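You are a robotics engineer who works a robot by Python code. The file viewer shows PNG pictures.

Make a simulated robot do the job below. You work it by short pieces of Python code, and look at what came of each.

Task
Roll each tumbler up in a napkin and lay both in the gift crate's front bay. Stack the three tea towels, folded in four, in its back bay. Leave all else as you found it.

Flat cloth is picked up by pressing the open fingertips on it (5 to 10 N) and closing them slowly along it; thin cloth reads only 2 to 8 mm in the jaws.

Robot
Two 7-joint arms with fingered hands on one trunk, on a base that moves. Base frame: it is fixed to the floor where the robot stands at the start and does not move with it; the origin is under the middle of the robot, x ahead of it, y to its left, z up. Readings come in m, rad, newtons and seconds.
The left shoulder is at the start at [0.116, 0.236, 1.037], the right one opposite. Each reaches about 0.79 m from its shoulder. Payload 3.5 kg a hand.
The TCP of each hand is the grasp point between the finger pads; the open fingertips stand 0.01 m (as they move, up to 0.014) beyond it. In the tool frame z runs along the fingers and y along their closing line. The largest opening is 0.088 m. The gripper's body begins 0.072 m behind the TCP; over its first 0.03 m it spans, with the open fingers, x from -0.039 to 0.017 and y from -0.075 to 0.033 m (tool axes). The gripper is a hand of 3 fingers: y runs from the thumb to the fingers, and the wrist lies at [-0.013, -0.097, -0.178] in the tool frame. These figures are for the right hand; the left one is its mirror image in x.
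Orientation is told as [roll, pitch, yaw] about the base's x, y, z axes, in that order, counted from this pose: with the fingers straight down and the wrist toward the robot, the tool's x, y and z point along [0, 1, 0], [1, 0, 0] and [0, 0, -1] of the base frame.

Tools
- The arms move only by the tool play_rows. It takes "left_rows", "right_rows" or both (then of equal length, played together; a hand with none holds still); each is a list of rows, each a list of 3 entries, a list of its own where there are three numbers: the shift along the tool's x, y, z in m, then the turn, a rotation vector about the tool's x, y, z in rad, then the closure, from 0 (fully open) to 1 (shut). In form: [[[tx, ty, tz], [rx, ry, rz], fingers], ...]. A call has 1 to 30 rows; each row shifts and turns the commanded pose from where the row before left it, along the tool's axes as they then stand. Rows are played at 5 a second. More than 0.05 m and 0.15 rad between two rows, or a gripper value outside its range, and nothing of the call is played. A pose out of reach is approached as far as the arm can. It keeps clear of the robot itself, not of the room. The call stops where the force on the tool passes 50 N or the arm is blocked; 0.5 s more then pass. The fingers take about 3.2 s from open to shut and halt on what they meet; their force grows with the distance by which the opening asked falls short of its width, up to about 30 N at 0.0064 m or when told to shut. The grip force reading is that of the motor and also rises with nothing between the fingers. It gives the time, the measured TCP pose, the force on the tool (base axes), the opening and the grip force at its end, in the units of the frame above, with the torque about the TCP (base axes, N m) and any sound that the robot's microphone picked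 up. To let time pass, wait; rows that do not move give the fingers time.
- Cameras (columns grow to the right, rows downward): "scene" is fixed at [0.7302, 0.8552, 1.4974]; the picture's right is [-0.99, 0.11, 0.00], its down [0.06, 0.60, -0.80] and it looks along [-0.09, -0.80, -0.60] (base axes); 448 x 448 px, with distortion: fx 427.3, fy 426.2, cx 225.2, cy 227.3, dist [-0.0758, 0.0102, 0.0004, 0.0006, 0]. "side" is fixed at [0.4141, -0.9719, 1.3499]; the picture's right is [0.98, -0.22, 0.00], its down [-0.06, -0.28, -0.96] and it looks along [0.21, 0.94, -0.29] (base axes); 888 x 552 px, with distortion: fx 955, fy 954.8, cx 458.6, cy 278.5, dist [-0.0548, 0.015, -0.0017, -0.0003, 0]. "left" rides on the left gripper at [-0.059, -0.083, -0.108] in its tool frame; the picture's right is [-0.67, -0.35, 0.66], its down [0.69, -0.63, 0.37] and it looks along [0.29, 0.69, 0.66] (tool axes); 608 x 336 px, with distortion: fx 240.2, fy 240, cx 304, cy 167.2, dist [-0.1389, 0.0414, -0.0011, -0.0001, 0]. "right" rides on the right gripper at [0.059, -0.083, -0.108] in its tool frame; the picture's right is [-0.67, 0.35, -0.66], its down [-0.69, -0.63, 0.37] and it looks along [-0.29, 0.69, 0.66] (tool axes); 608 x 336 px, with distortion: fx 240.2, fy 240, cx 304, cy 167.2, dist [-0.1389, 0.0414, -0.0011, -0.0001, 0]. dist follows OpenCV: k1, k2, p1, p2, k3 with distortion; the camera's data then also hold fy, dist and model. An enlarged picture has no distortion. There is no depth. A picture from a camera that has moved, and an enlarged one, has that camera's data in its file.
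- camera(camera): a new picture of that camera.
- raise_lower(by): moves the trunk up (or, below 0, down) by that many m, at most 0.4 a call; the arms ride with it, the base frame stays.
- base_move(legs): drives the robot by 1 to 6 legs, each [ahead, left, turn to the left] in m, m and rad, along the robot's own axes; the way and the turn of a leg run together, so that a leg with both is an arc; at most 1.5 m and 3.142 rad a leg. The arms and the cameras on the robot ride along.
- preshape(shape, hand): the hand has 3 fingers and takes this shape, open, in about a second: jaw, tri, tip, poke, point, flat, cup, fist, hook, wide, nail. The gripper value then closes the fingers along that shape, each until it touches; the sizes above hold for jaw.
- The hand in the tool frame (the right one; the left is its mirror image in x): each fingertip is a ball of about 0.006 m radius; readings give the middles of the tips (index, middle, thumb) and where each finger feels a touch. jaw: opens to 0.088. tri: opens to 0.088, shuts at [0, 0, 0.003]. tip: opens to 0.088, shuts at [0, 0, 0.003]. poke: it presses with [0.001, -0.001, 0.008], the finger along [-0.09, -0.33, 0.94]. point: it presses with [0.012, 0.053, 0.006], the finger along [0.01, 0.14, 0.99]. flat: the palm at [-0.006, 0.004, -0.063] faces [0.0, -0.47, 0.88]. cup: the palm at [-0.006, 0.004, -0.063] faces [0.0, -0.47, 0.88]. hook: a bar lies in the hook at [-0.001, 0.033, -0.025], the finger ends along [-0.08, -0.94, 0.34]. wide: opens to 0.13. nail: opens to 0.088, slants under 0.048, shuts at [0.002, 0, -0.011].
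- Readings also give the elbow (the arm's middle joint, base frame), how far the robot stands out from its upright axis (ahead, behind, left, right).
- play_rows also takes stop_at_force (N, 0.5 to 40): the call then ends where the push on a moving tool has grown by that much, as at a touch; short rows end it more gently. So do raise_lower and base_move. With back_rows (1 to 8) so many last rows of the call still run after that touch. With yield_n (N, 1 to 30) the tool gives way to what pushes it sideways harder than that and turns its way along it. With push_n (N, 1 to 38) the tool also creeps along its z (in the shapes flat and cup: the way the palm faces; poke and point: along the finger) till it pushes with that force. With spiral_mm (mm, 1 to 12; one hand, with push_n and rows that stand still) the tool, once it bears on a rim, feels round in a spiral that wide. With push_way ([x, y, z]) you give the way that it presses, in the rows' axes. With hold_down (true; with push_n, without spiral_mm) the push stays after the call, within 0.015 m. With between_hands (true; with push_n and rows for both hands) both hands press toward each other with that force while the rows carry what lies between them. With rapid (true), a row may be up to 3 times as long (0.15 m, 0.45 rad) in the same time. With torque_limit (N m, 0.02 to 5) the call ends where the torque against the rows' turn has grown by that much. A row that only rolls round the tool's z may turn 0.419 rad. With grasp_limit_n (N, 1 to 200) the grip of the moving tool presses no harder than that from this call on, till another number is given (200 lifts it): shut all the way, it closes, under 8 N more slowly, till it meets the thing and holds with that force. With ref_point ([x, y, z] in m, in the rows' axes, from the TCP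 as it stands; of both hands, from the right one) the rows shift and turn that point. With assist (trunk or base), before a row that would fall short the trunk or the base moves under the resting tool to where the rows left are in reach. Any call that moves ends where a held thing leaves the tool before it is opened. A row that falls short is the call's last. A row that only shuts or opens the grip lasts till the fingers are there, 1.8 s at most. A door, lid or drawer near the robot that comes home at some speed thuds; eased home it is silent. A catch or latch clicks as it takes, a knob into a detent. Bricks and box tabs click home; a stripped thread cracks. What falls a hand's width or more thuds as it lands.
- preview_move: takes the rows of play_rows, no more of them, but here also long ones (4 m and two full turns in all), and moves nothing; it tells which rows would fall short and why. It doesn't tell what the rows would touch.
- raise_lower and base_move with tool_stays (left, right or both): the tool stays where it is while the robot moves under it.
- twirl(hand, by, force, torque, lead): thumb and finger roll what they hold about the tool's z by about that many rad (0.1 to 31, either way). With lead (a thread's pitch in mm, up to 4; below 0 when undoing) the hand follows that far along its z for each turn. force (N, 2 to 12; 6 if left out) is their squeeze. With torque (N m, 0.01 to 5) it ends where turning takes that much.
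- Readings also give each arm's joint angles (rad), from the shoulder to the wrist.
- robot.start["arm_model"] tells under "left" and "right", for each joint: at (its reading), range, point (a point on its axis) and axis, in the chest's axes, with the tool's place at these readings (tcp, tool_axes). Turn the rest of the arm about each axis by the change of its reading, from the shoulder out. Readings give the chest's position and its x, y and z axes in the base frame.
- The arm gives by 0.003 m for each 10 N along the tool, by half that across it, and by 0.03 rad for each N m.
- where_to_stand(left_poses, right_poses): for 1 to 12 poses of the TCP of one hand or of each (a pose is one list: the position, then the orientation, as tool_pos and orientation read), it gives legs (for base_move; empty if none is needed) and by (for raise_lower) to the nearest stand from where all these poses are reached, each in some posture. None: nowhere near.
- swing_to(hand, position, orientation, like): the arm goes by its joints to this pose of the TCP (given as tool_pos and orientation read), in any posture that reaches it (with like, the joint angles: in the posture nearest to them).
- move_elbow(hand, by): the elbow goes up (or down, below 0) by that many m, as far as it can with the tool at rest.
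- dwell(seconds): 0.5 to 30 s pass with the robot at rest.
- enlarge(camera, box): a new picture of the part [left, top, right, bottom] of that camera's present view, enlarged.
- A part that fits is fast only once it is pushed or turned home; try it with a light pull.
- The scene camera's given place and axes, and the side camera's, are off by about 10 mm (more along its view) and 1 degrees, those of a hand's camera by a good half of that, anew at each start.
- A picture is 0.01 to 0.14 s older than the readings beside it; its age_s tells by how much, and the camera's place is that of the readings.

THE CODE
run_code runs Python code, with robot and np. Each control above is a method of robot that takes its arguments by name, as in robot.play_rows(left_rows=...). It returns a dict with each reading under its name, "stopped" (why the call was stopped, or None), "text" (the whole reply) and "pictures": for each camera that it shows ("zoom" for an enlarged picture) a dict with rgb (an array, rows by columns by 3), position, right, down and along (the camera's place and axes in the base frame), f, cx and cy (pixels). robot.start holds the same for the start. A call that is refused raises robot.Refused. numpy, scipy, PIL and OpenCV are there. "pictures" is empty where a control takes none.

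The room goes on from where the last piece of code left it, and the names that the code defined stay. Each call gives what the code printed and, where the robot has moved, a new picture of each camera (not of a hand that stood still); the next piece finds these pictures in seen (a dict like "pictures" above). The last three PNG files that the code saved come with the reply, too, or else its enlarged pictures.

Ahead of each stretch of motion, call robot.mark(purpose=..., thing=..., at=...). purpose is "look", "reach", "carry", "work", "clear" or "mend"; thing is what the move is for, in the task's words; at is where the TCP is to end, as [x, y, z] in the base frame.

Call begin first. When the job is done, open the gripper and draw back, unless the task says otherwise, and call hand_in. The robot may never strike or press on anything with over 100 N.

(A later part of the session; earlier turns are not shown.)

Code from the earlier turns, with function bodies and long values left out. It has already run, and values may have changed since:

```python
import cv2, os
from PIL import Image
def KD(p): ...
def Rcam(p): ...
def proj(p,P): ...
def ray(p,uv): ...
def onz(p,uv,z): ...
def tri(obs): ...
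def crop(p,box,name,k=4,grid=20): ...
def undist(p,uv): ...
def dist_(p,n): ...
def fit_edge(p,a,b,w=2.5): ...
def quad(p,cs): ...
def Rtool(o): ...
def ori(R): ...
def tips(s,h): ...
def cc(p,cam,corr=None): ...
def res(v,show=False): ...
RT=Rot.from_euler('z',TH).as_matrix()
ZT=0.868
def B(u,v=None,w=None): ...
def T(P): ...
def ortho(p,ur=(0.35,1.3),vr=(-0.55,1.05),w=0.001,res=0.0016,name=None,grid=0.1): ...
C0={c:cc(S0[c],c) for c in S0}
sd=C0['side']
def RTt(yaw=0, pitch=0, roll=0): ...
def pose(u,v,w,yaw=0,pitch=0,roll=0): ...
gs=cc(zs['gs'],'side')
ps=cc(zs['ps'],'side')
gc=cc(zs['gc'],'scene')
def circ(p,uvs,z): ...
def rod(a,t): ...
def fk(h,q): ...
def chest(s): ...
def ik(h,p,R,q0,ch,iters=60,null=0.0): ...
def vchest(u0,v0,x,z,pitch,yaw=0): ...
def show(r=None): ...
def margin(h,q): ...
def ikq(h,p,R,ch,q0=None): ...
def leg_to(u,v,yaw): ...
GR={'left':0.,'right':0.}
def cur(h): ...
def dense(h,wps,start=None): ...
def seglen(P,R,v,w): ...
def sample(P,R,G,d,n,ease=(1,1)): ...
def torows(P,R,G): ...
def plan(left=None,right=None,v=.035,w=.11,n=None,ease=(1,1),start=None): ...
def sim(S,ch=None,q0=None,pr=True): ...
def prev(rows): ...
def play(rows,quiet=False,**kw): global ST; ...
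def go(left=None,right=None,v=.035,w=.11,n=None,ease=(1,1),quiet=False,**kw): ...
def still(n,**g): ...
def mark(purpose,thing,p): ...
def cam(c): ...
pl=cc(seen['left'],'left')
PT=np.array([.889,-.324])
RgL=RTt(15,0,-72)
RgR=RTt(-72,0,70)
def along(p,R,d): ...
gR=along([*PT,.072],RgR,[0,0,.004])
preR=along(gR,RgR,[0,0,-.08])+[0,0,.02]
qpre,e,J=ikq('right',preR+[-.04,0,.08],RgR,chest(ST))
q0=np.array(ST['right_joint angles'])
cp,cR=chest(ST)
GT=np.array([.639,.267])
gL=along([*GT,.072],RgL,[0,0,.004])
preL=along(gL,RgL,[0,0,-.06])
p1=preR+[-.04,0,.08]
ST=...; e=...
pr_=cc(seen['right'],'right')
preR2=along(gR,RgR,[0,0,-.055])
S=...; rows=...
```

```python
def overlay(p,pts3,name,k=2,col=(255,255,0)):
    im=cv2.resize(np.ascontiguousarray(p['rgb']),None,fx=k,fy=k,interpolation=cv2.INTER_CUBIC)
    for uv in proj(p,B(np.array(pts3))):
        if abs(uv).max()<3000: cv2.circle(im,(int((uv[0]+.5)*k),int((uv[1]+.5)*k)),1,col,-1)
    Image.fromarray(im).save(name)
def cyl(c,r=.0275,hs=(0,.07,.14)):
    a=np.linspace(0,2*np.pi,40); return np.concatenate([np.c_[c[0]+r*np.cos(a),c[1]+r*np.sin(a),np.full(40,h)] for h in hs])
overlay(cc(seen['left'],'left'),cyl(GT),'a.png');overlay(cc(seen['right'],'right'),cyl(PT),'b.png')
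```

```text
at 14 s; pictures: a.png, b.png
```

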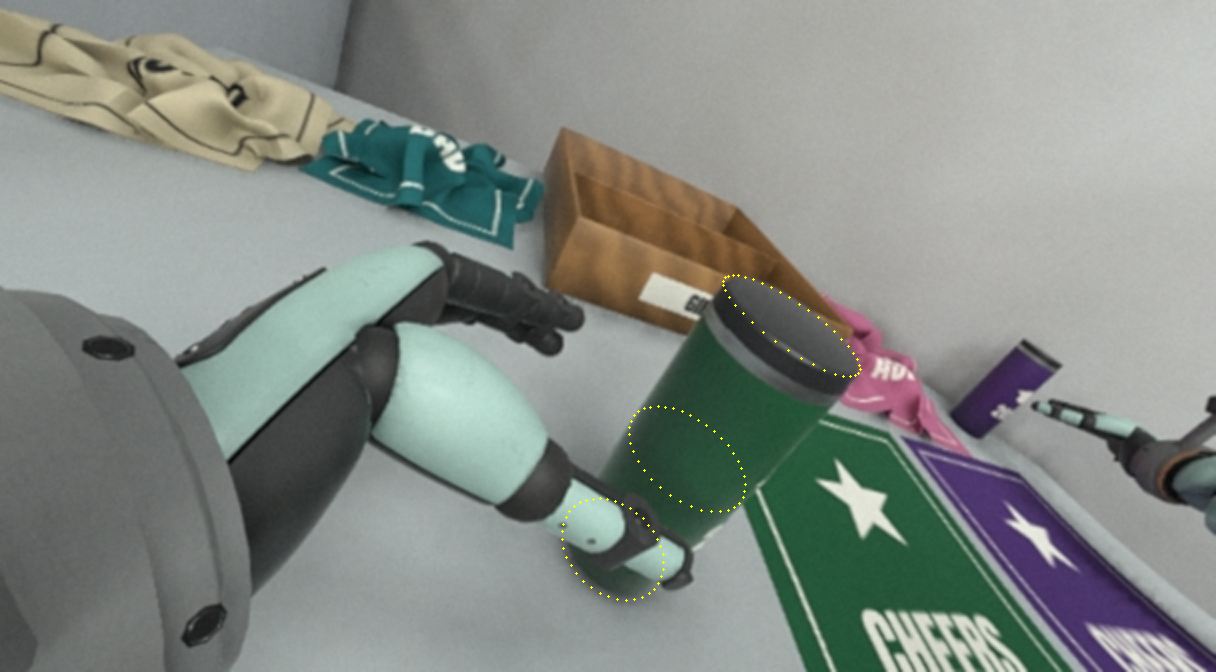

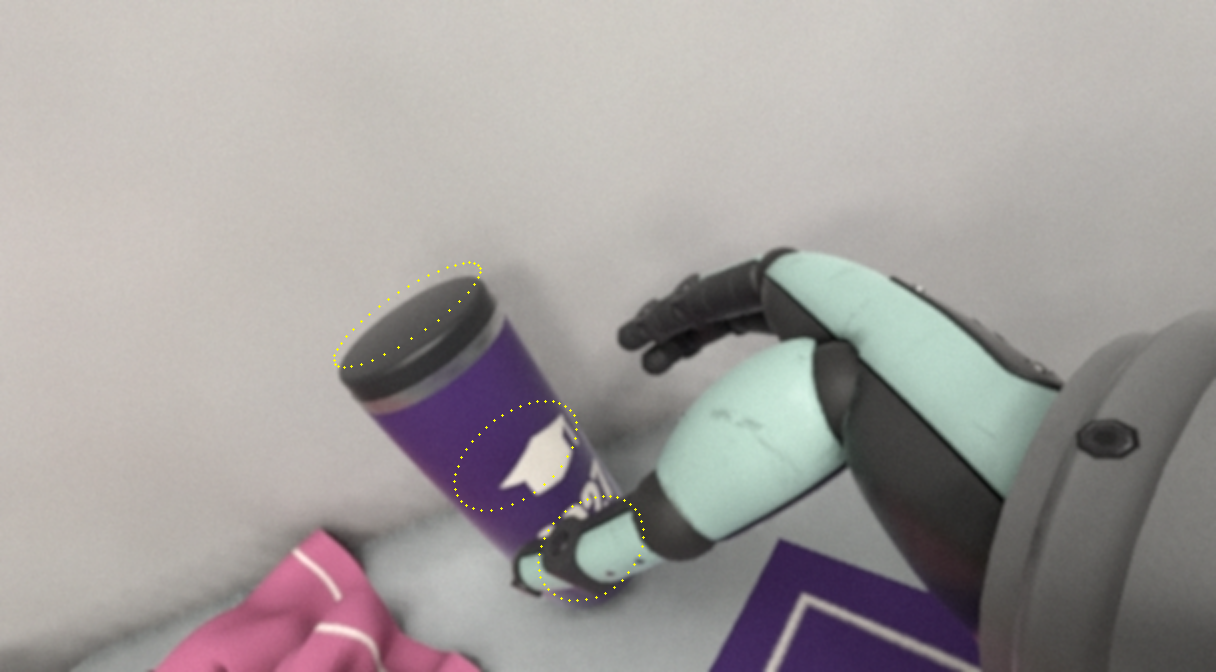

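```python
LOG={'pre':dict(seen)}
mark('reach','green and purple tumblers',gR)
rows,S=plan(left=[(gL,RgL,.12)],right=[(gR,RgR,.14)],v=.018)
for h in rows: rows[h]+= [[[0,0,0],[0,0,0],.6]]*2
play(rows,grasp_limit_n=20);
print(ST['left_fingertips'],ST['right_fingertips'])
```

```text
t 16.4 stopped: None
left T [0.64   0.2631 0.071 ] z [ 0.25 -0.92 -0.31] y [0.97 0.26 0.  ] F [ 2.7  0.7 -0.9] w 0.0464 ff 20.3 q [ 0.2   1.09 -0.44  1.76  2.33 -0.24  0.15] elb [0.24 0.5  0.18]
right T [ 0.8931 -0.3233  0.0706] z [ 0.89  0.29 -0.34] y [ 0.31 -0.95  0.  ] F [-2.2 -1.9  1.5] w 0.0467 ff 20.6 q [ 0.81  0.41 -0.25  0.92 -0.34 -0.68  2.66] elb [ 0.41 -0.32  0.14]
base [0.1388 0.0015] 0.4 chest [0.1384 0.0005 0.3323] pitch 5.1 [-0.276, 0.178]
left_mean force : [1.99, 1.62, -1.0]
left_touch : [[-0.0033, 0.0263, 0.0032], [0.0093, 0.0281, 0.003], [-0.0002, -0.0269, -0.0003]]
right_mean force : [-1.36, -2.33, 1.35]
right_touch : [[0.0033, 0.0283, 0.0026], [-0.0102, 0.0288, 0.0015], [-0.0007, -0.0262, 0.0018]]
left joints allow a turn about the tool's z of : [1.745, -2.269]
right joints allow a turn about the tool's z of : [1.571, -0.349]
[[-0.0061, 0.0293, 0.0026], [0.0088, 0.0313, 0.0038], [0.0007, -0.0309, 0.0035]] [[0.005, 0.0308, 0.0028], [-0.0088, 0.0323, 0.0035], [0.0004, -0.0296, 0.0034]]
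at 16 s; pictures: scene, right, left, side
```

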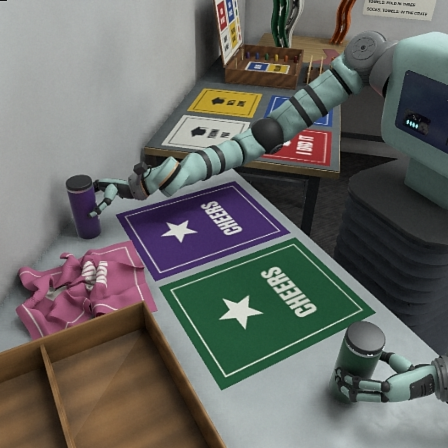

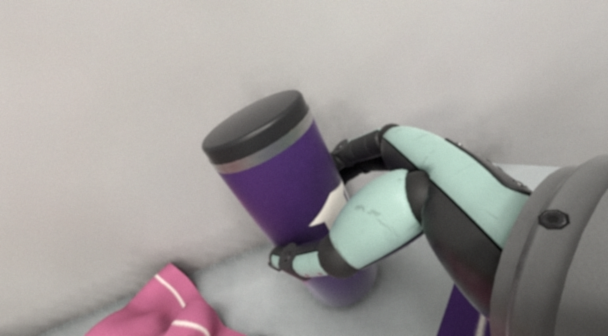

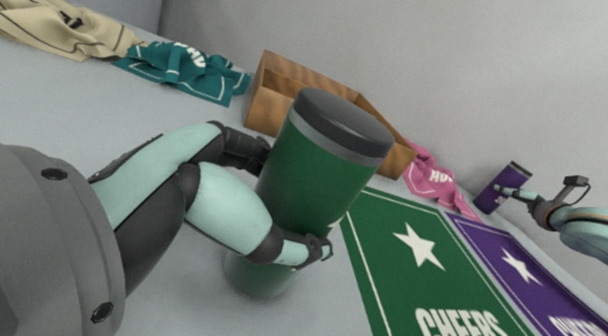

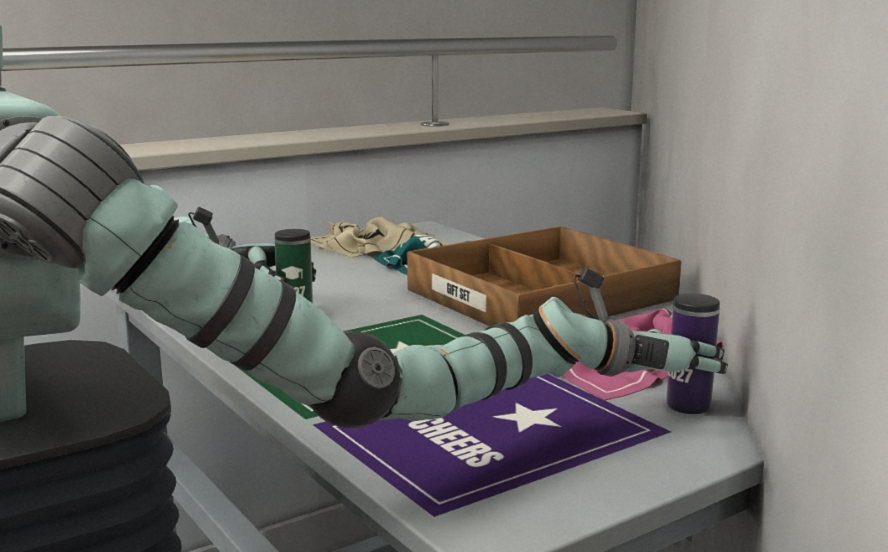

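```python
def intool(h,pT): p,R=cur(h); return R.T@(B(pT)-p)
cL=intool('left',[*GT,.0705]);cR_=intool('right',[*PT,.0705]);print(cL,cR_)
aL=cur('left')[1].T@[0,0,1];aR=cur('right')[1].T@[0,0,1]
RlL=RTt(0,0,18);RlR=RTt(0,0,-20);print(RT.T@RlL@aL,RT.T@RlR@aR)
VG=.041;VP=-.237;U0=.621
def tcp_for(c,R,pT): return np.array(pT)-RT.T@R@c
hL=tcp_for(cL,RlL,[U0,VG,.045]);hR=tcp_for(cR_,RlR,[U0,VP,.045])
L=[(gL+[0,-.005,.03],RgL),([.635,.17,.14],RTt(7,0,-30)),(hL+[0,.01,.045],RTt(0,0,12)),(hL,RlL)]
Rr=[(gR+[-.012,.004,.03],RgR),([.76,-.285,.14],RTt(-35,0,25)),(hR+[.01,0,.045],RTt(-3,0,-14)),(hR,RlR)]
rows,S=plan(left=L,right=Rr); sim(S);prev(rows)
```

```text
[ 0.0017  0.     -0.0037] [-0.0015 -0.0006 -0.0039]
[ 0.     -1.      0.0016] [ 0.004   1.     -0.0003]
left n 22 err 0.181 margin 0.02 low elbow [0.23 0.5  0.18] low wrist 0.116 q [ 2.32 -0.01 -2.54  1.71  1.61 -0.73  2.28]
right n 22 err 0.000 margin 0.44 low elbow [ 0.38 -0.31  0.11] low wrist 0.119 q [ 0.69  0.83 -0.74  2.04  1.02 -2.07  1.54]
preview: every row is in reach
left fingertips at the last pose, as now bent (base frame): [[0.584, 0.285, 0.905], [0.581, 0.298, 0.909], [0.528, 0.267, 0.906]]
right fingertips at the last pose, as now bent (base frame): [[0.692, 0.039, 0.904], [0.698, 0.027, 0.909], [0.638, 0.011, 0.905]]
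at 16 s; pictures: scene, side
```

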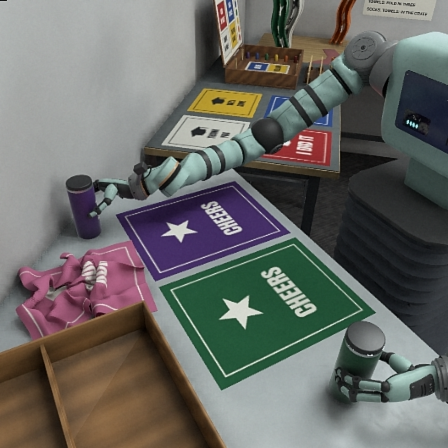

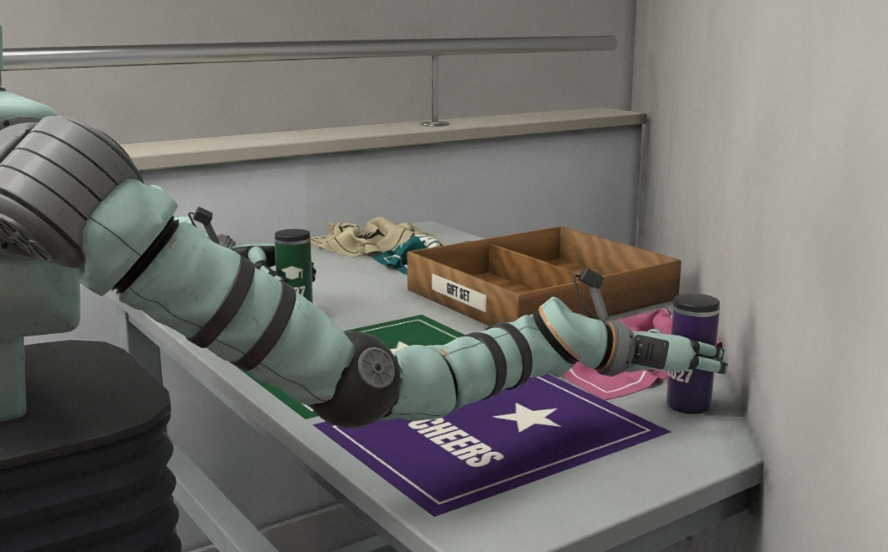

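```python
def trace(S,h,ch=None,q0=None):
    q=np.array(q0 if q0 is not None else ST[h+'_joint angles']); c=ch or chest(ST)
    for p,r in zip(*S[h][:2]):
        q,e,J=ik(h,p,r,q,c,iters=14,null=.02); print(T(p).round(2),q.round(2),round(e,3),T(J[3]).round(2))
L=[(gL+[0.005,0,.03],RTt(10,0,-70)),([.66,.235,.125],RTt(-8,0,-35)),(hL+[0.005,.025,.05],RTt(-3,0,9)),(hL,RlL)]
rows,S=plan(left=L,right=Rr); trace(S,'left');prev(rows)
```

```text
[0.64 0.26 0.07] [ 0.19  1.08 -0.42  1.76  2.31 -0.25  0.18] 0.0 [0.23 0.5  0.18]
[0.64 0.26 0.09] [ 0.22  1.11 -0.41  1.76  2.3  -0.32  0.25] 0.0 [0.24 0.5  0.19]
[0.65 0.26 0.1 ] [ 0.26  1.14 -0.4   1.75  2.29 -0.41  0.31] 0.0 [0.25 0.5  0.2 ]
[0.65 0.26 0.11] [ 0.31  1.16 -0.41  1.73  2.27 -0.48  0.35] 0.0 [0.26 0.51 0.21]
[0.65 0.26 0.11] [ 0.36  1.18 -0.43  1.72  2.25 -0.55  0.38] 0.0 [0.27 0.51 0.22]
[0.65 0.26 0.12] [ 0.41  1.2  -0.46  1.71  2.22 -0.6   0.41] 0.0 [0.28 0.51 0.23]
[0.65 0.26 0.12] [ 0.47  1.22 -0.49  1.71  2.18 -0.64  0.44] 0.0 [0.28 0.51 0.24]
[0.66 0.25 0.12] [ 0.53  1.24 -0.54  1.71  2.14 -0.68  0.47] 0.0 [0.29 0.51 0.25]
[0.66 0.25 0.12] [ 0.59  1.26 -0.59  1.72  2.08 -0.7   0.52] 0.0 [0.3  0.51 0.26]
[0.66 0.25 0.12] [ 0.65  1.28 -0.64  1.74  2.01 -0.72  0.58] 0.0 [0.31 0.51 0.27]
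[0.66 0.24 0.12] [ 0.71  1.29 -0.7   1.76  1.93 -0.74  0.66] 0.0 [0.32 0.51 0.28]
[0.66 0.24 0.12] [ 0.78  1.3  -0.76  1.79  1.84 -0.77  0.76] 0.0 [0.33 0.5  0.29]
[0.66 0.23 0.12] [ 0.84  1.3  -0.81  1.82  1.73 -0.82  0.89] 0.0 [0.33 0.5  0.29]
[0.66 0.21 0.12] [ 0.91  1.28 -0.87  1.88  1.59 -0.89  1.07] 0.0 [0.35 0.49 0.3 ]
[0.65 0.19 0.12] [ 0.99  1.24 -0.93  1.94  1.45 -1.01  1.26] 0.0 [0.36 0.48 0.3 ]
[0.65 0.17 0.12] [ 1.06  1.16 -0.98  1.99  1.35 -1.17  1.45] 0.0 [0.38 0.47 0.3 ]
[0.64 0.14 0.11] [ 1.13  1.07 -1.05  2.02  1.29 -1.35  1.62] 0.0 [0.41 0.45 0.29]
[0.64 0.12 0.11] [ 1.21  0.96 -1.12  2.02  1.27 -1.55  1.77] 0.0 [0.43 0.42 0.29]
[0.63 0.09 0.1 ] [ 1.28  0.84 -1.2   2.    1.29 -1.72  1.9 ] 0.0 [0.45 0.38 0.29]
[0.63 0.07 0.09] [ 1.34  0.73 -1.28  1.95  1.33 -1.87  2.  ] 0.0 [0.47 0.35 0.29]
[0.62 0.06 0.08] [ 1.38  0.62 -1.35  1.87  1.36 -1.97  2.08] 0.0 [0.48 0.31 0.29]
[0.62 0.05 0.05] [ 1.39  0.53 -1.42  1.79  1.36 -2.02  2.14] 0.0 [0.49 0.29 0.28]
[0.62 0.04 0.04] [ 1.39  0.48 -1.45  1.74  1.36 -2.04  2.16] 0.0 [0.49 0.27 0.28]
preview: every row is in reach
left fingertips at the last pose, as now bent (base frame): [[0.584, 0.285, 0.905], [0.581, 0.298, 0.909], [0.528, 0.267, 0.906]]
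right fingertips at the last pose, as now bent (base frame): [[0.692, 0.038, 0.904], [0.698, 0.027, 0.909], [0.638, 0.01, 0.905]]
at 16 s; pictures: scene, side
```

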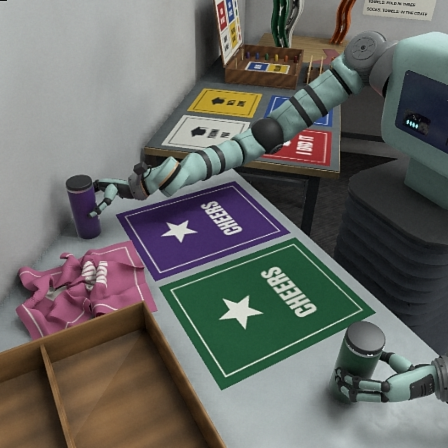

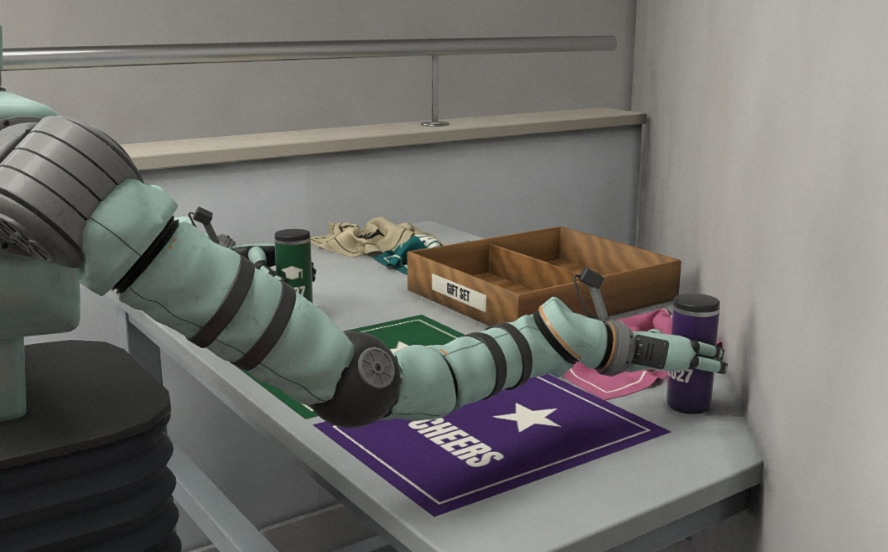

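```python
mark('carry','tumblers onto the napkins',hL)
play(rows);
print(ST.get('left_touch'),ST.get('right_touch'))
```

```text
t 22.0 stopped: None
left T [0.6201 0.0396 0.0413] z [ 0.    0.3  -0.95] y [ 1. -0.  0.] F [-0.7  0.4  0.7] w 0.0449 ff 20.3 q [ 1.42  0.49 -1.49  1.75  1.36 -2.    2.17] elb [0.49 0.28 0.29]
right T [ 0.6218 -0.238   0.0399] z [ 0.   -0.34 -0.94] y [ 1. -0.  0.] F [-0.4 -0.5 -1.7] w 0.0461 ff 20.2 q [ 0.7   0.84 -0.77  2.04  1.01 -2.05  1.55] elb [ 0.37 -0.43  0.18]
base [0.1388 0.0015] 0.4 chest [ 0.1393 -0.0011  0.3323] pitch 5.1 [-0.276, 0.178]
left_touch : [[-0.0054, 0.0261, 0.0014], [0.0089, 0.0273, 0.0027], [0.0004, -0.0281, 0.0006]]
right_touch : [[0.0038, 0.0283, 0.0026], [-0.0095, 0.0277, 0.0021], [0.0006, -0.026, 0.0023]]
left joints allow a turn about the tool's z of : [2.967, -0.873]
right joints allow a turn about the tool's z of : [1.745, -5.236]
[[-0.0054, 0.0261, 0.0014], [0.0089, 0.0273, 0.0027], [0.0004, -0.0281, 0.0006]] [[0.0038, 0.0283, 0.0026], [-0.0095, 0.0277, 0.0021], [0.0006, -0.026, 0.0023]]
at 22 s; pictures: scene, right, left, side
```

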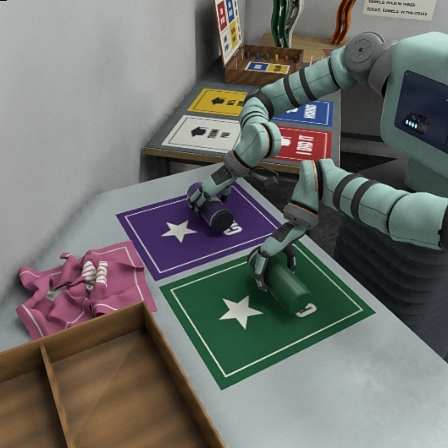

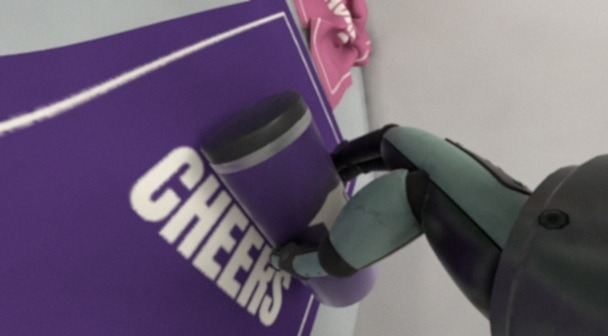

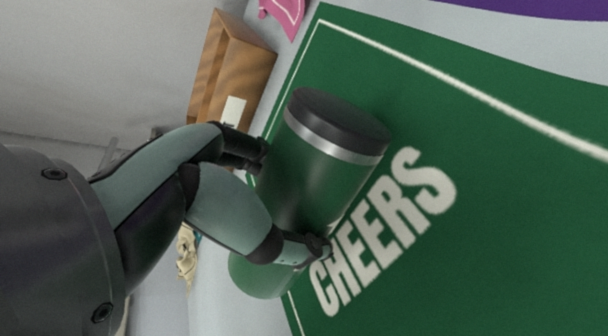

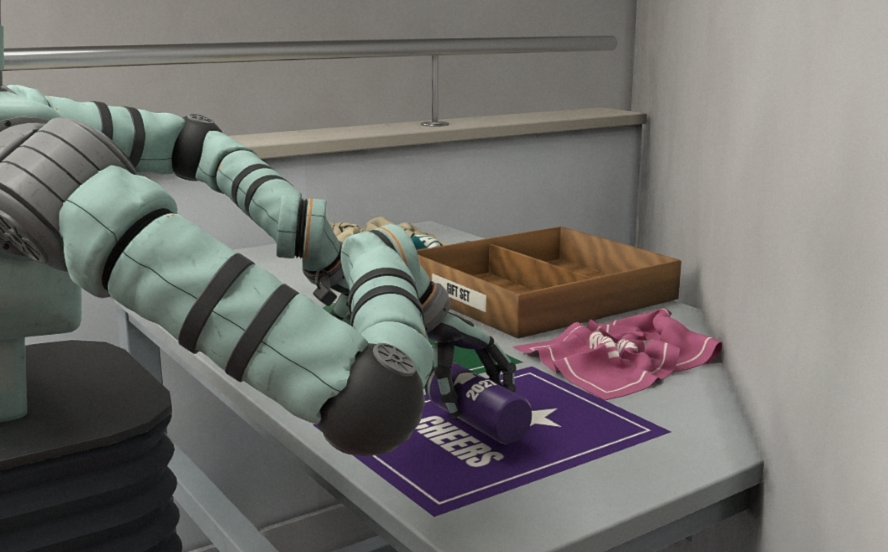

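```python
LOG['hover']=dict(seen)
def line(n,**d):
    out={}
    for h,x in d.items():
        R=cur(h)[1]; out[h]=[[(R.T@RT@np.array(x,float)/n).tolist(),[0,0,0],GR[h]] for _ in range(n)]
    return out
mark('carry','tumblers onto the napkins',[U0,VG,.025])
play(line(8,left=[0,0,-.0245],right=[0,0,-.023]),stop_at_force=5);
```

```text
STOPPED stopped in row 8 (right hand): the force on the tool changed by as much as was asked; the commanded pose now lies on the row's line, as far along as the tool got
t 24.0 stopped: stopped in row 8 (right hand): the force on the tool changed by as much as was asked; the commanded pose now lies on the row's line, as far along as the tool got
left T [0.6201 0.0399 0.0234] z [-0.    0.3  -0.95] y [ 1. -0. -0.] F [-1.9 -1.1  0.9] w 0.0447 ff 20.4 q [ 1.39  0.47 -1.51  1.72  1.31 -1.97  2.16] elb [0.49 0.27 0.28]
right T [ 0.6223 -0.2377  0.0249] z [ 0.   -0.34 -0.94] y [ 1. -0.  0.] F [-1.5 -0.3 -0.8] w 0.0458 ff 19.8 q [ 0.69  0.83 -0.79  2.02  0.96 -2.    1.54] elb [ 0.36 -0.43  0.17]
base [0.1388 0.0015] 0.4 chest [ 0.1394 -0.0013  0.3322] pitch 5.1 [-0.276, 0.178]
left_touch : [[-0.0049, 0.0263, 0.0018], [0.0088, 0.0272, 0.0029], [-0.0004, -0.0276, -0.0004]]
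right_touch : [[0.0047, 0.027, 0.0034], [-0.0099, 0.0285, 0.0025], [-0.0011, -0.0254, 0.0021]]
left joints allow a turn about the tool's z of : [2.793, -0.873]
right joints allow a turn about the tool's z of : [1.745, -5.236]
stopped in row 8 (right hand) : the force on the tool changed by as much as was asked; the commanded pose now lies on the row's line, as far along as the tool got
at 24 s; pictures: scene, right, left, side
```

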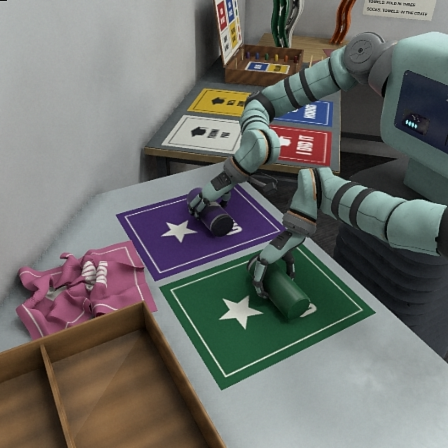

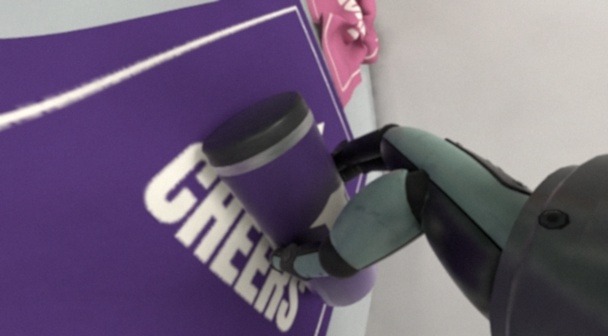

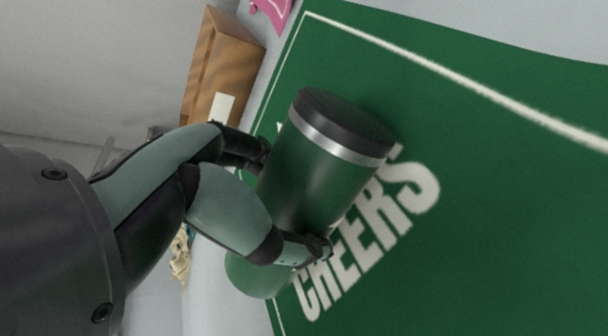

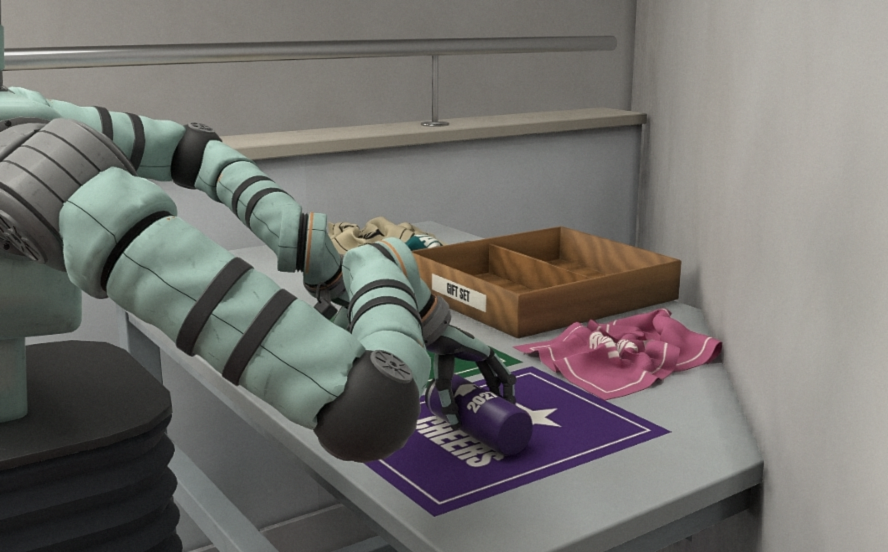

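```python
mark('clear','tumblers on the napkins',[U0,VG,.085])
rows={h:[[[0,0,0],[0,0,0],g] for g in(.42,.37,.33,.28,.2,.12)] for h in GR}
for h in GR: GR[h]=.12
r2,S=plan(left=[([.615,.045,.085],RTt(-2,0,13),.12)],right=[([.617,-.232,.085],RTt(2,0,-14),.12)],v=.025,ease=(1,0))
for h in GR: rows[h]+=r2[h]
play(rows);
```

```text
t 28.7 stopped: None
left T [0.6147 0.0451 0.0854] z [ 0.01  0.23 -0.97] y [ 1.   -0.04  0.  ] F [-1.9 -0.3  0.1] w 0.0789 ff 0.1 q [ 1.46  0.6  -1.41  1.89  1.41 -1.98  2.16] elb [0.49 0.3  0.31]
right T [ 0.616  -0.2315  0.0849] z [ 0.01 -0.24 -0.97] y [1.   0.04 0.  ] F [ 0.3 -1.9 -0.8] w 0.0774 ff 0.0 q [ 0.72  0.9  -0.65  2.13  1.18 -2.05  1.54] elb [ 0.37 -0.44  0.19]
base [0.1388 0.0015] 0.4 chest [ 0.1386 -0.0009  0.3323] pitch 5.1 [-0.276, 0.178]
left joints allow a turn about the tool's z of : [2.793, -1.047]
right joints allow a turn about the tool's z of : [0.524, -2.793]
at 29 s; pictures: scene, right, left, side
```

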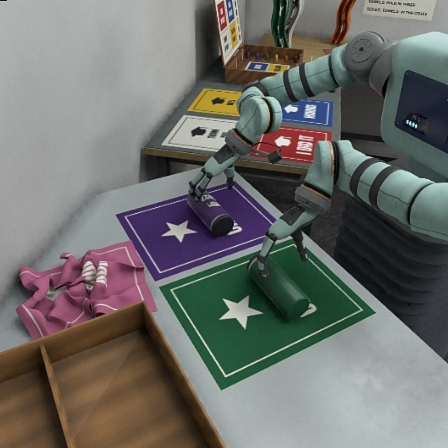

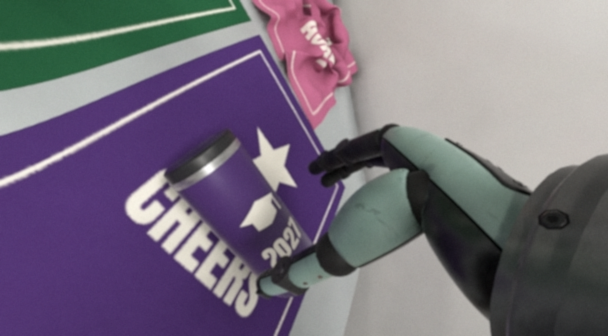

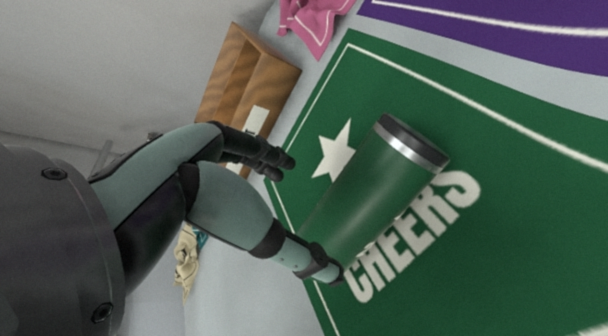

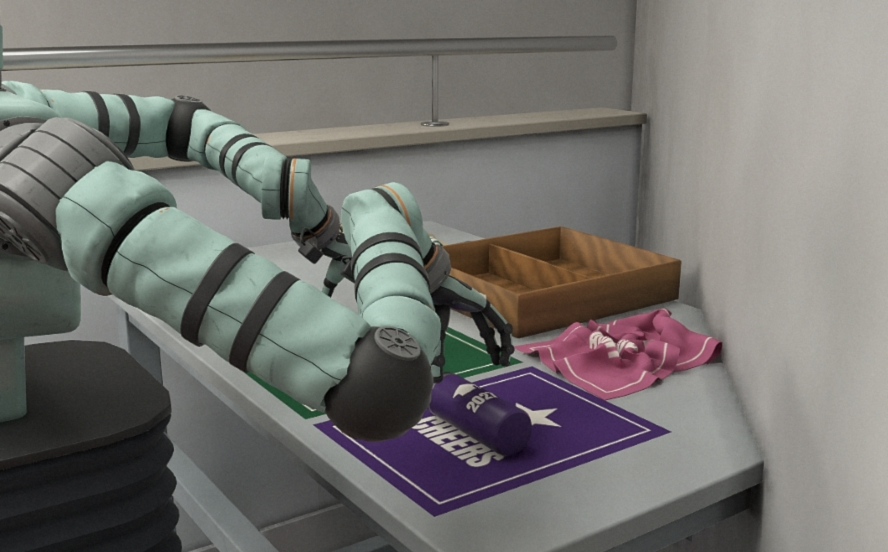

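```python
LOG['laid']=dict(seen)
RpL=RTt(-20,0);RpR=RTt(15,0)
pL=np.array([.506,VP+.085,.016]);pR=np.array([.506,VP-.085,.016])
rows,S=plan(left=[([.54,-.07,.085],RTt(-14,0,3),.42),(pL+[0,0,.02],RpL,.58),(pL,RpL,.6)],right=[([.545,-.295,.085],RTt(11,0,-3),.42),(pR+[0,0,.02],RpR,.58),(pR,RpR,.6)],v=.03);sim(S);prev(rows)
mark('reach','purple napkin',pR)
play(rows);
play(still(5,left=.6,right=.6),push_n=6,grasp_limit_n=200);
for h in GR: print(h,T(tips(ST,h)))
```

```text
left n 11 err 0.000 margin 0.51 low elbow [0.47 0.17 0.23] low wrist 0.197 q [ 1.34  0.11 -1.47  1.7   1.09 -1.76  2.12]
right n 11 err 0.000 margin 0.17 low elbow [ 0.37 -0.44  0.2 ] low wrist 0.197 q [-0.08  1.26 -0.2   2.28  1.07 -1.1   0.86]
preview: every row is in reach
left fingertips at the last pose, as now bent (base frame): [[0.57, 0.053, 0.88], [0.57, 0.067, 0.881], [0.48, 0.054, 0.881]]
right fingertips at the last pose, as now bent (base frame): [[0.624, -0.068, 0.881], [0.633, -0.08, 0.881], [0.556, -0.128, 0.881]]
t 31.5 stopped: None
left T [ 0.5051 -0.1522  0.0156] z [ 0.  0. -1.] y [ 0.94 -0.34  0.  ] F [-1.9 -0.3  2.9] w 0.0348 ff 0.0 q [ 1.35  0.11 -1.48  1.69  1.09 -1.74  2.12] elb [0.47 0.17 0.24]
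right T [ 0.5061 -0.3225  0.0166] z [ 0. -0. -1.] y [0.97 0.26 0.  ] F [0.8 0.4 1.4] w 0.0357 ff 0.1 q [-0.07  1.24 -0.2   2.28  1.06 -1.11  0.86] elb [ 0.18 -0.52  0.22]
base [0.1388 0.0015] 0.4 chest [ 0.1376 -0.0023  0.3323] pitch 5.0 [-0.276, 0.178]
left joints allow a turn about the tool's z of : [2.618, -0.698]
right joints allow a turn about the tool's z of : [1.745, -4.712]
t 32.8 stopped: None
left T [ 0.5052 -0.1522  0.0129] z [ 0.  0. -1.] y [ 0.94 -0.34  0.  ] F [-1.6  0.7  2.2] w 0.0348 ff 0.0 q [ 1.35  0.11 -1.48  1.69  1.08 -1.73  2.12] elb [0.47 0.17 0.24]
right T [ 0.5067 -0.3224  0.0113] z [ 0. -0. -1.] y [0.97 0.26 0.  ] F [0.7 0.1 1. ] w 0.0357 ff 0.1 q [-0.07  1.23 -0.22  2.27  1.04 -1.1   0.85] elb [ 0.18 -0.52  0.22]
base [0.1388 0.0015] 0.4 chest [ 0.1377 -0.0024  0.3323] pitch 5.0 [-0.276, 0.178]
left_mean force : [-1.81, -0.69, 2.65]
right_mean force : [0.46, 0.54, 1.12]
left joints allow a turn about the tool's z of : [1.047, -0.698]
right joints allow a turn about the tool's z of : [1.745, -4.712]
left [[ 0.5254 -0.1641  0.0101]
 [ 0.5303 -0.1513  0.0087]
 [ 0.4825 -0.1436  0.0111]]
right [[ 0.5277 -0.3116  0.0072]
 [ 0.5316 -0.325   0.0086]
 [ 0.4819 -0.3291  0.0096]]
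at 33 s; pictures: scene, right, left, side
```

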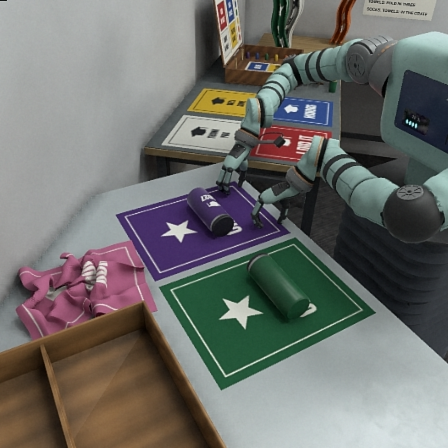

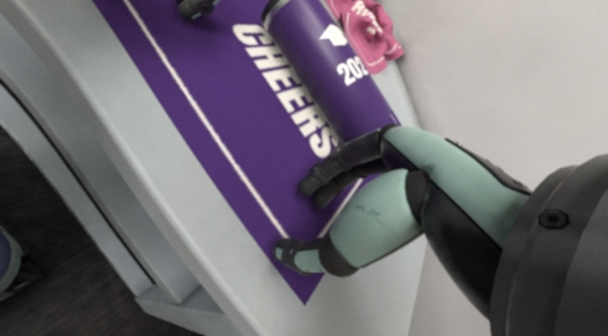

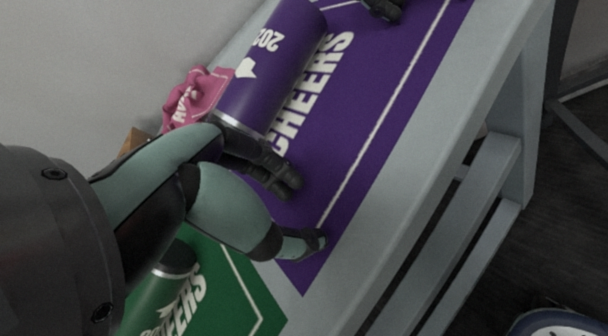

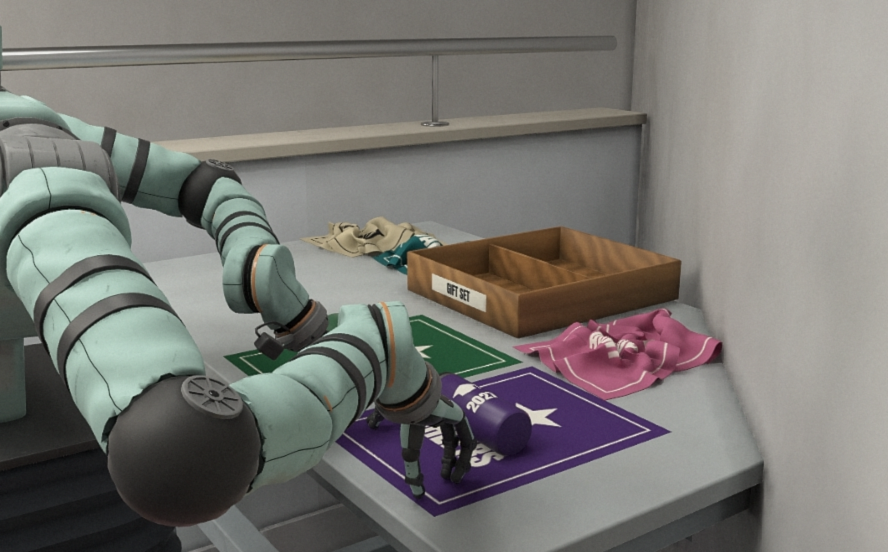

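```python
rows=still(8,left=.6,right=.6)
for h in rows:
    for i in range(2): rows[h][i][1]=[-.02,0,0]; rows[h][i][0]=[0,0,.001]
play(rows,push_n=7);
for h in GR: print(h,T(tips(ST,h)))
```

```text
t 34.6 stopped: None
left T [ 0.5056 -0.1522  0.0114] z [ 0.04 -0.01 -1.  ] y [ 0.94 -0.34  0.04] F [1.  0.5 7.5] w 0.0348 ff 0.0 q [ 1.34  0.11 -1.5   1.7   1.04 -1.74  2.14] elb [0.47 0.17 0.23]
right T [ 0.5059 -0.3219  0.0111] z [ 0.04  0.   -1.  ] y [0.96 0.26 0.04] F [ 0.4 -0.5  7.7] w 0.0345 ff 0.1 q [-0.11  1.21 -0.2   2.27  1.   -1.06  0.83] elb [ 0.17 -0.52  0.22]
base [0.1388 0.0015] 0.4 chest [ 0.1365 -0.0017  0.3323] pitch 5.0 [-0.276, 0.178]
left_mean force : [0.35, 0.03, 7.73]
right_mean force : [0.61, -0.11, 8.7]
right_touch : [None, None, [0.0033, -0.0264, 0.0102]]
left joints allow a turn about the tool's z of : [1.047, -0.698]
right joints allow a turn about the tool's z of : [1.745, -4.712]
left [[ 0.5259 -0.1642  0.0094]
 [ 0.5309 -0.1515  0.0081]
 [ 0.4838 -0.1436  0.0069]]
right [[ 0.5269 -0.3111  0.0078]
 [ 0.5308 -0.3244  0.0093]
 [ 0.4827 -0.328   0.0071]]
at 35 s; pictures: scene, side
```

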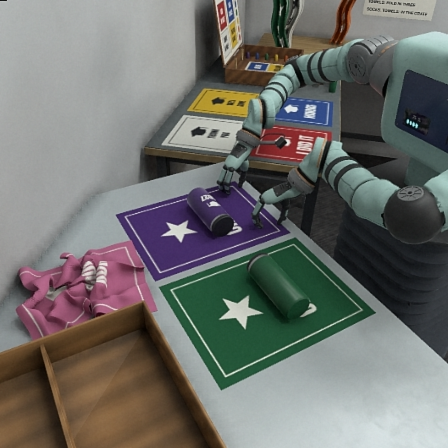

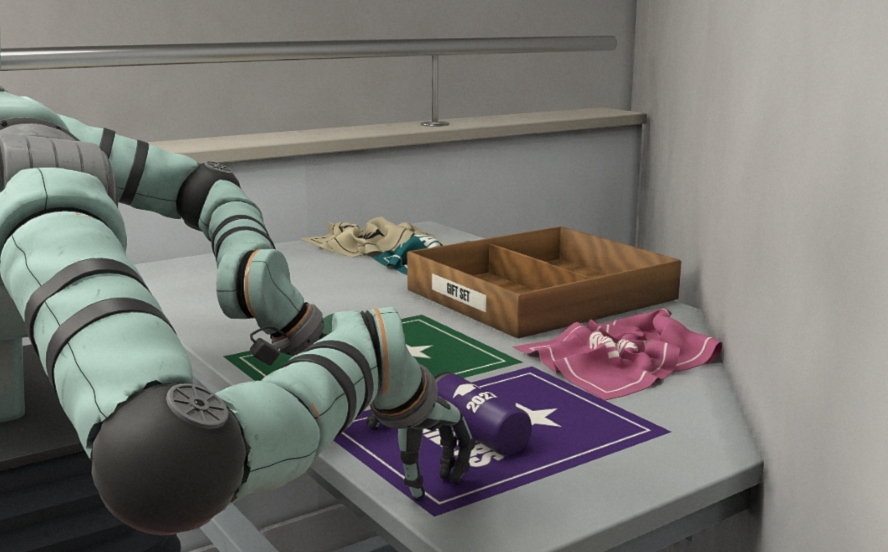

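```python
def pinch_rows(shift,n=10,hold=2):
    rows={}
    for h,s in shift.items():
        R=cur(h)[1]; y=R[:,1]*[1,1,0]; y/=np.linalg.norm(y)
        rows[h]=[[(R.T@y*s/n).tolist(),[0,0,0],float(g)] for g in np.linspace(GR[h],1,n+1)[1:]]+[[[0,0,0],[0,0,0],1.]]*hold
    return rows
mark('work','purple napkin',[.518,VP-.082,.011])
play(pinch_rows({'left':.012,'right':.012}),push_n=7);
for h in GR: print(h,T(tips(ST,h)))
robot.enlarge(camera='side',box=[340,400,560,540]);
```

```text
STOPPED stopped in row 12 (left hand): the held thing left the tool; the commanded pose is now the measured one
t 37.4 stopped: stopped in row 12 (left hand): the held thing left the tool; the commanded pose is now the measured one
left T [ 0.5171 -0.1563  0.0103] z [ 0.04 -0.01 -1.  ] y [ 0.94 -0.34  0.04] F [-1.8  1.4  7.4] w 0.0 ff 0.0 q [ 1.35  0.1  -1.49  1.65  1.02 -1.7   2.1 ] elb [0.47 0.17 0.23]
right T [ 0.5179 -0.3193  0.0088] z [ 0.04  0.01 -1.  ] y [0.96 0.26 0.04] F [0.2 0.1 1.3] w 0.0046 ff 30.2 q [-0.06  1.19 -0.23  2.24  1.   -1.07  0.83] elb [ 0.18 -0.52  0.21]
base [0.1389 0.0014] 0.4 chest [ 0.1367 -0.002   0.3323] pitch 5.0 [-0.276, 0.179]
left_mean force : [-2.39, -0.83, 4.86]
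right_mean force : [-1.59, -0.33, 6.97]
left joints allow a turn about the tool's z of : [1.047, -0.873]
right joints allow a turn about the tool's z of : [1.745, -4.712]
stopped in row 12 (left hand) : the held thing left the tool; the commanded pose is now the measured one
left [[ 0.5211 -0.1627  0.0063]
 [ 0.523  -0.1484  0.0079]
 [ 0.5169 -0.1545  0.0084]]
right [[ 0.5216 -0.3122  0.0064]
 [ 0.5285 -0.3255  0.0069]
 [ 0.5183 -0.3196  0.01  ]]
at 38 s; pictures: scene, right, left, side, 049_zoom.png
```

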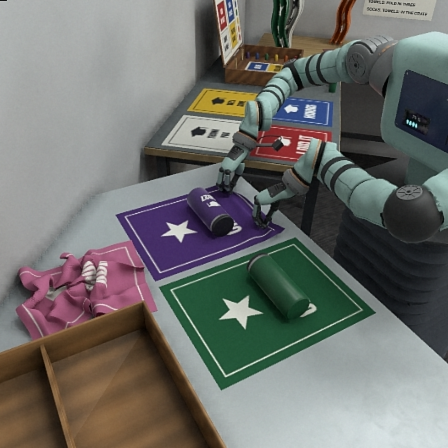

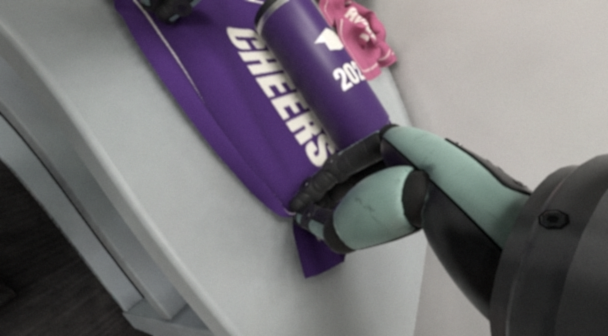

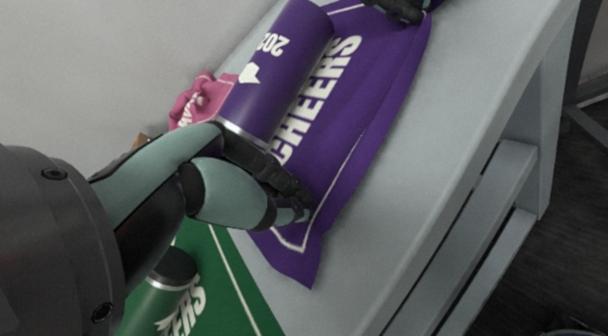

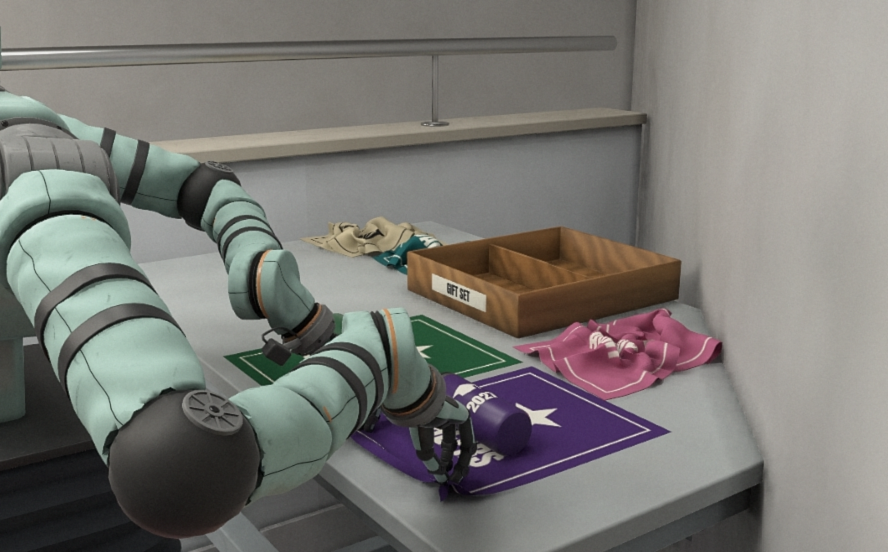

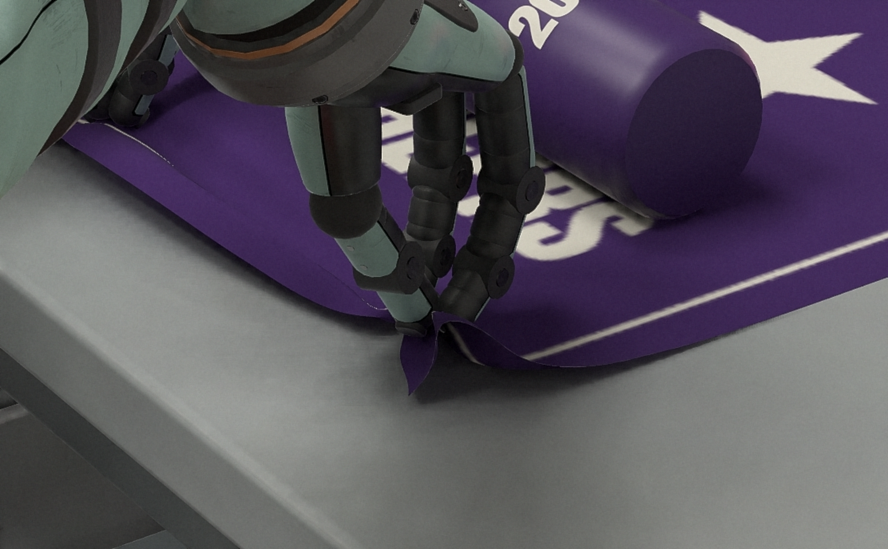

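```python
robot.enlarge(camera='left',box=[220,140,400,300]);
robot.enlarge(camera='right',box=[220,140,400,300]);
robot.enlarge(camera='scene',box=[200,165,300,250]);
print(ST['text'])
```

```text
time: 37.4
left_tool_pos: [0.5372, 0.0565, 0.8783]
left_orientation: [0.004, -0.04, 0.047]
left_contact_force: [-2.2, 0.6, 7.4]
left_mean force: [-2.39, -0.83, 4.86]
left_wrist_torque: [0.05, -0.23, 0.01]
left_gripper_width: 0.0
left_finger_force: 0.0
left_shape: jaw
left_fingertips: [[-0.0047, 0.0058, 0.0042], [0.0094, 0.0028, 0.0026], [0.0016, -0.0008, 0.0019]]
left_joint angles: [1.346, 0.103, -1.494, 1.651, 1.021, -1.698, 2.103]
left_elbow: [0.366, 0.341, 1.102]
right_tool_pos: [0.6012, -0.0934, 0.8768]
right_orientation: [-0.003, -0.044, 0.665]
right_contact_force: [0.1, 0.2, 1.3]
right_mean force: [-1.59, -0.33, 6.97]
right_wrist_torque: [0.08, 0.23, 0.18]
right_gripper_width: 0.0046
right_finger_force: 30.2
right_shape: jaw
right_fingertips: [[0.0058, 0.0053, 0.0026], [-0.0088, 0.0085, 0.0023], [-0.0004, 0.0003, -0.0012]]
right_joint angles: [-0.056, 1.189, -0.227, 2.243, 1.0, -1.072, 0.827]
right_elbow: [0.369, -0.407, 1.078]
left joints allow a turn about the tool's z of: [1.047, -0.873]
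right joints allow a turn about the tool's z of: [1.745, -4.712]
trunk travel left (down, up): [-0.276, 0.179]
robot x, y, heading: [0.1275, 0.0552, 0.405]
stands out: [0.42, 0.26, 0.31, 0.6]
chest position: [0.1268, 0.0512, 1.2003]
chest axes: [[0.9172, 0.3889, -0.0869], [-0.3903, 0.9207, 0.0015], [0.0806, 0.0326, 0.9962]]
stopped in row 12 (left hand): the held thing left the tool; the commanded pose is now the measured one
at 40 s; pictures: 051_zoom.png, 052_zoom.png, 053_zoom.png
```

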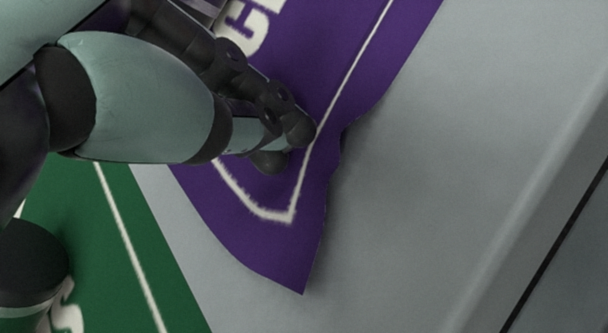

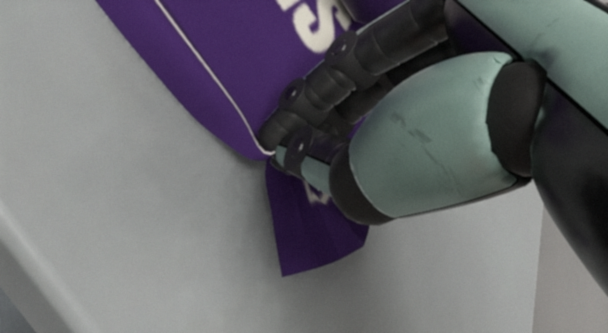

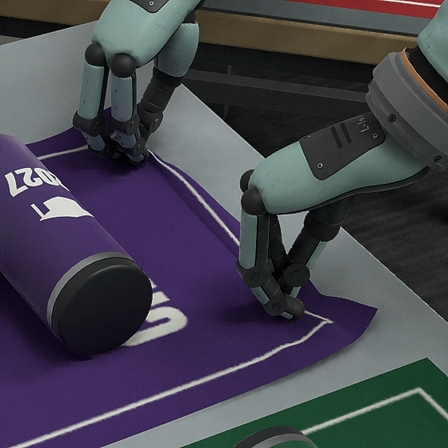

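```python
pl=cam('left');sc=cam('scene')
zl=cc(robot.enlarge(camera='left',box=[220,140,400,300])['pictures']['zoom'],'left')
zc=cc(robot.enlarge(camera='scene',box=[200,165,300,250])['pictures']['zoom'],'scene')
print('corner',T(tri([(zl,np.array([304.,294])),(zc,np.array([378.,309]))])[0]))
print('line corner',T(tri([(zl,np.array([290.,220])),(zc,np.array([331.,322]))])[0]))
for z in(.001,.006,.012): print(z,T(onz(zl,[(322,240),(332,180),(345,128),(385,90),(440,5)],ZT+z))[:,:2].tolist())
ortho(pl,ur=(.42,.66),vr=(-.40,-.05),res=.0004,grid=.02,name='a.png');
```

```text
corner [ 0.4803 -0.1263  0.008 ]
line corner [ 0.5035 -0.1348  0.0019]
0.001 [[0.48995493592846145, -0.13818054258604812], [0.498341938750159, -0.15377606781389677], [0.5046710408577956, -0.1692842158500987], [0.49874461197864045, -0.18623497484856097], [0.4974827358728447, -0.21721693340298845]]
0.006 [[0.4862741414870211, -0.1401568539186794], [0.4942990770798209, -0.1550791197328261], [0.5003549516101882, -0.16991778043199282], [0.49468436688980505, -0.18613677452363867], [0.49347696602320384, -0.215781240755945]]
0.012 [[0.4818571881572928, -0.14252842751783704], [0.48944764307541516, -0.15664278203554127], [0.4951756445130591, -0.17067805793026572], [0.48981207278320255, -0.18601893413373194], [0.4886700422036349, -0.21405840957949288]]
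at 42 s; pictures: a.png
```

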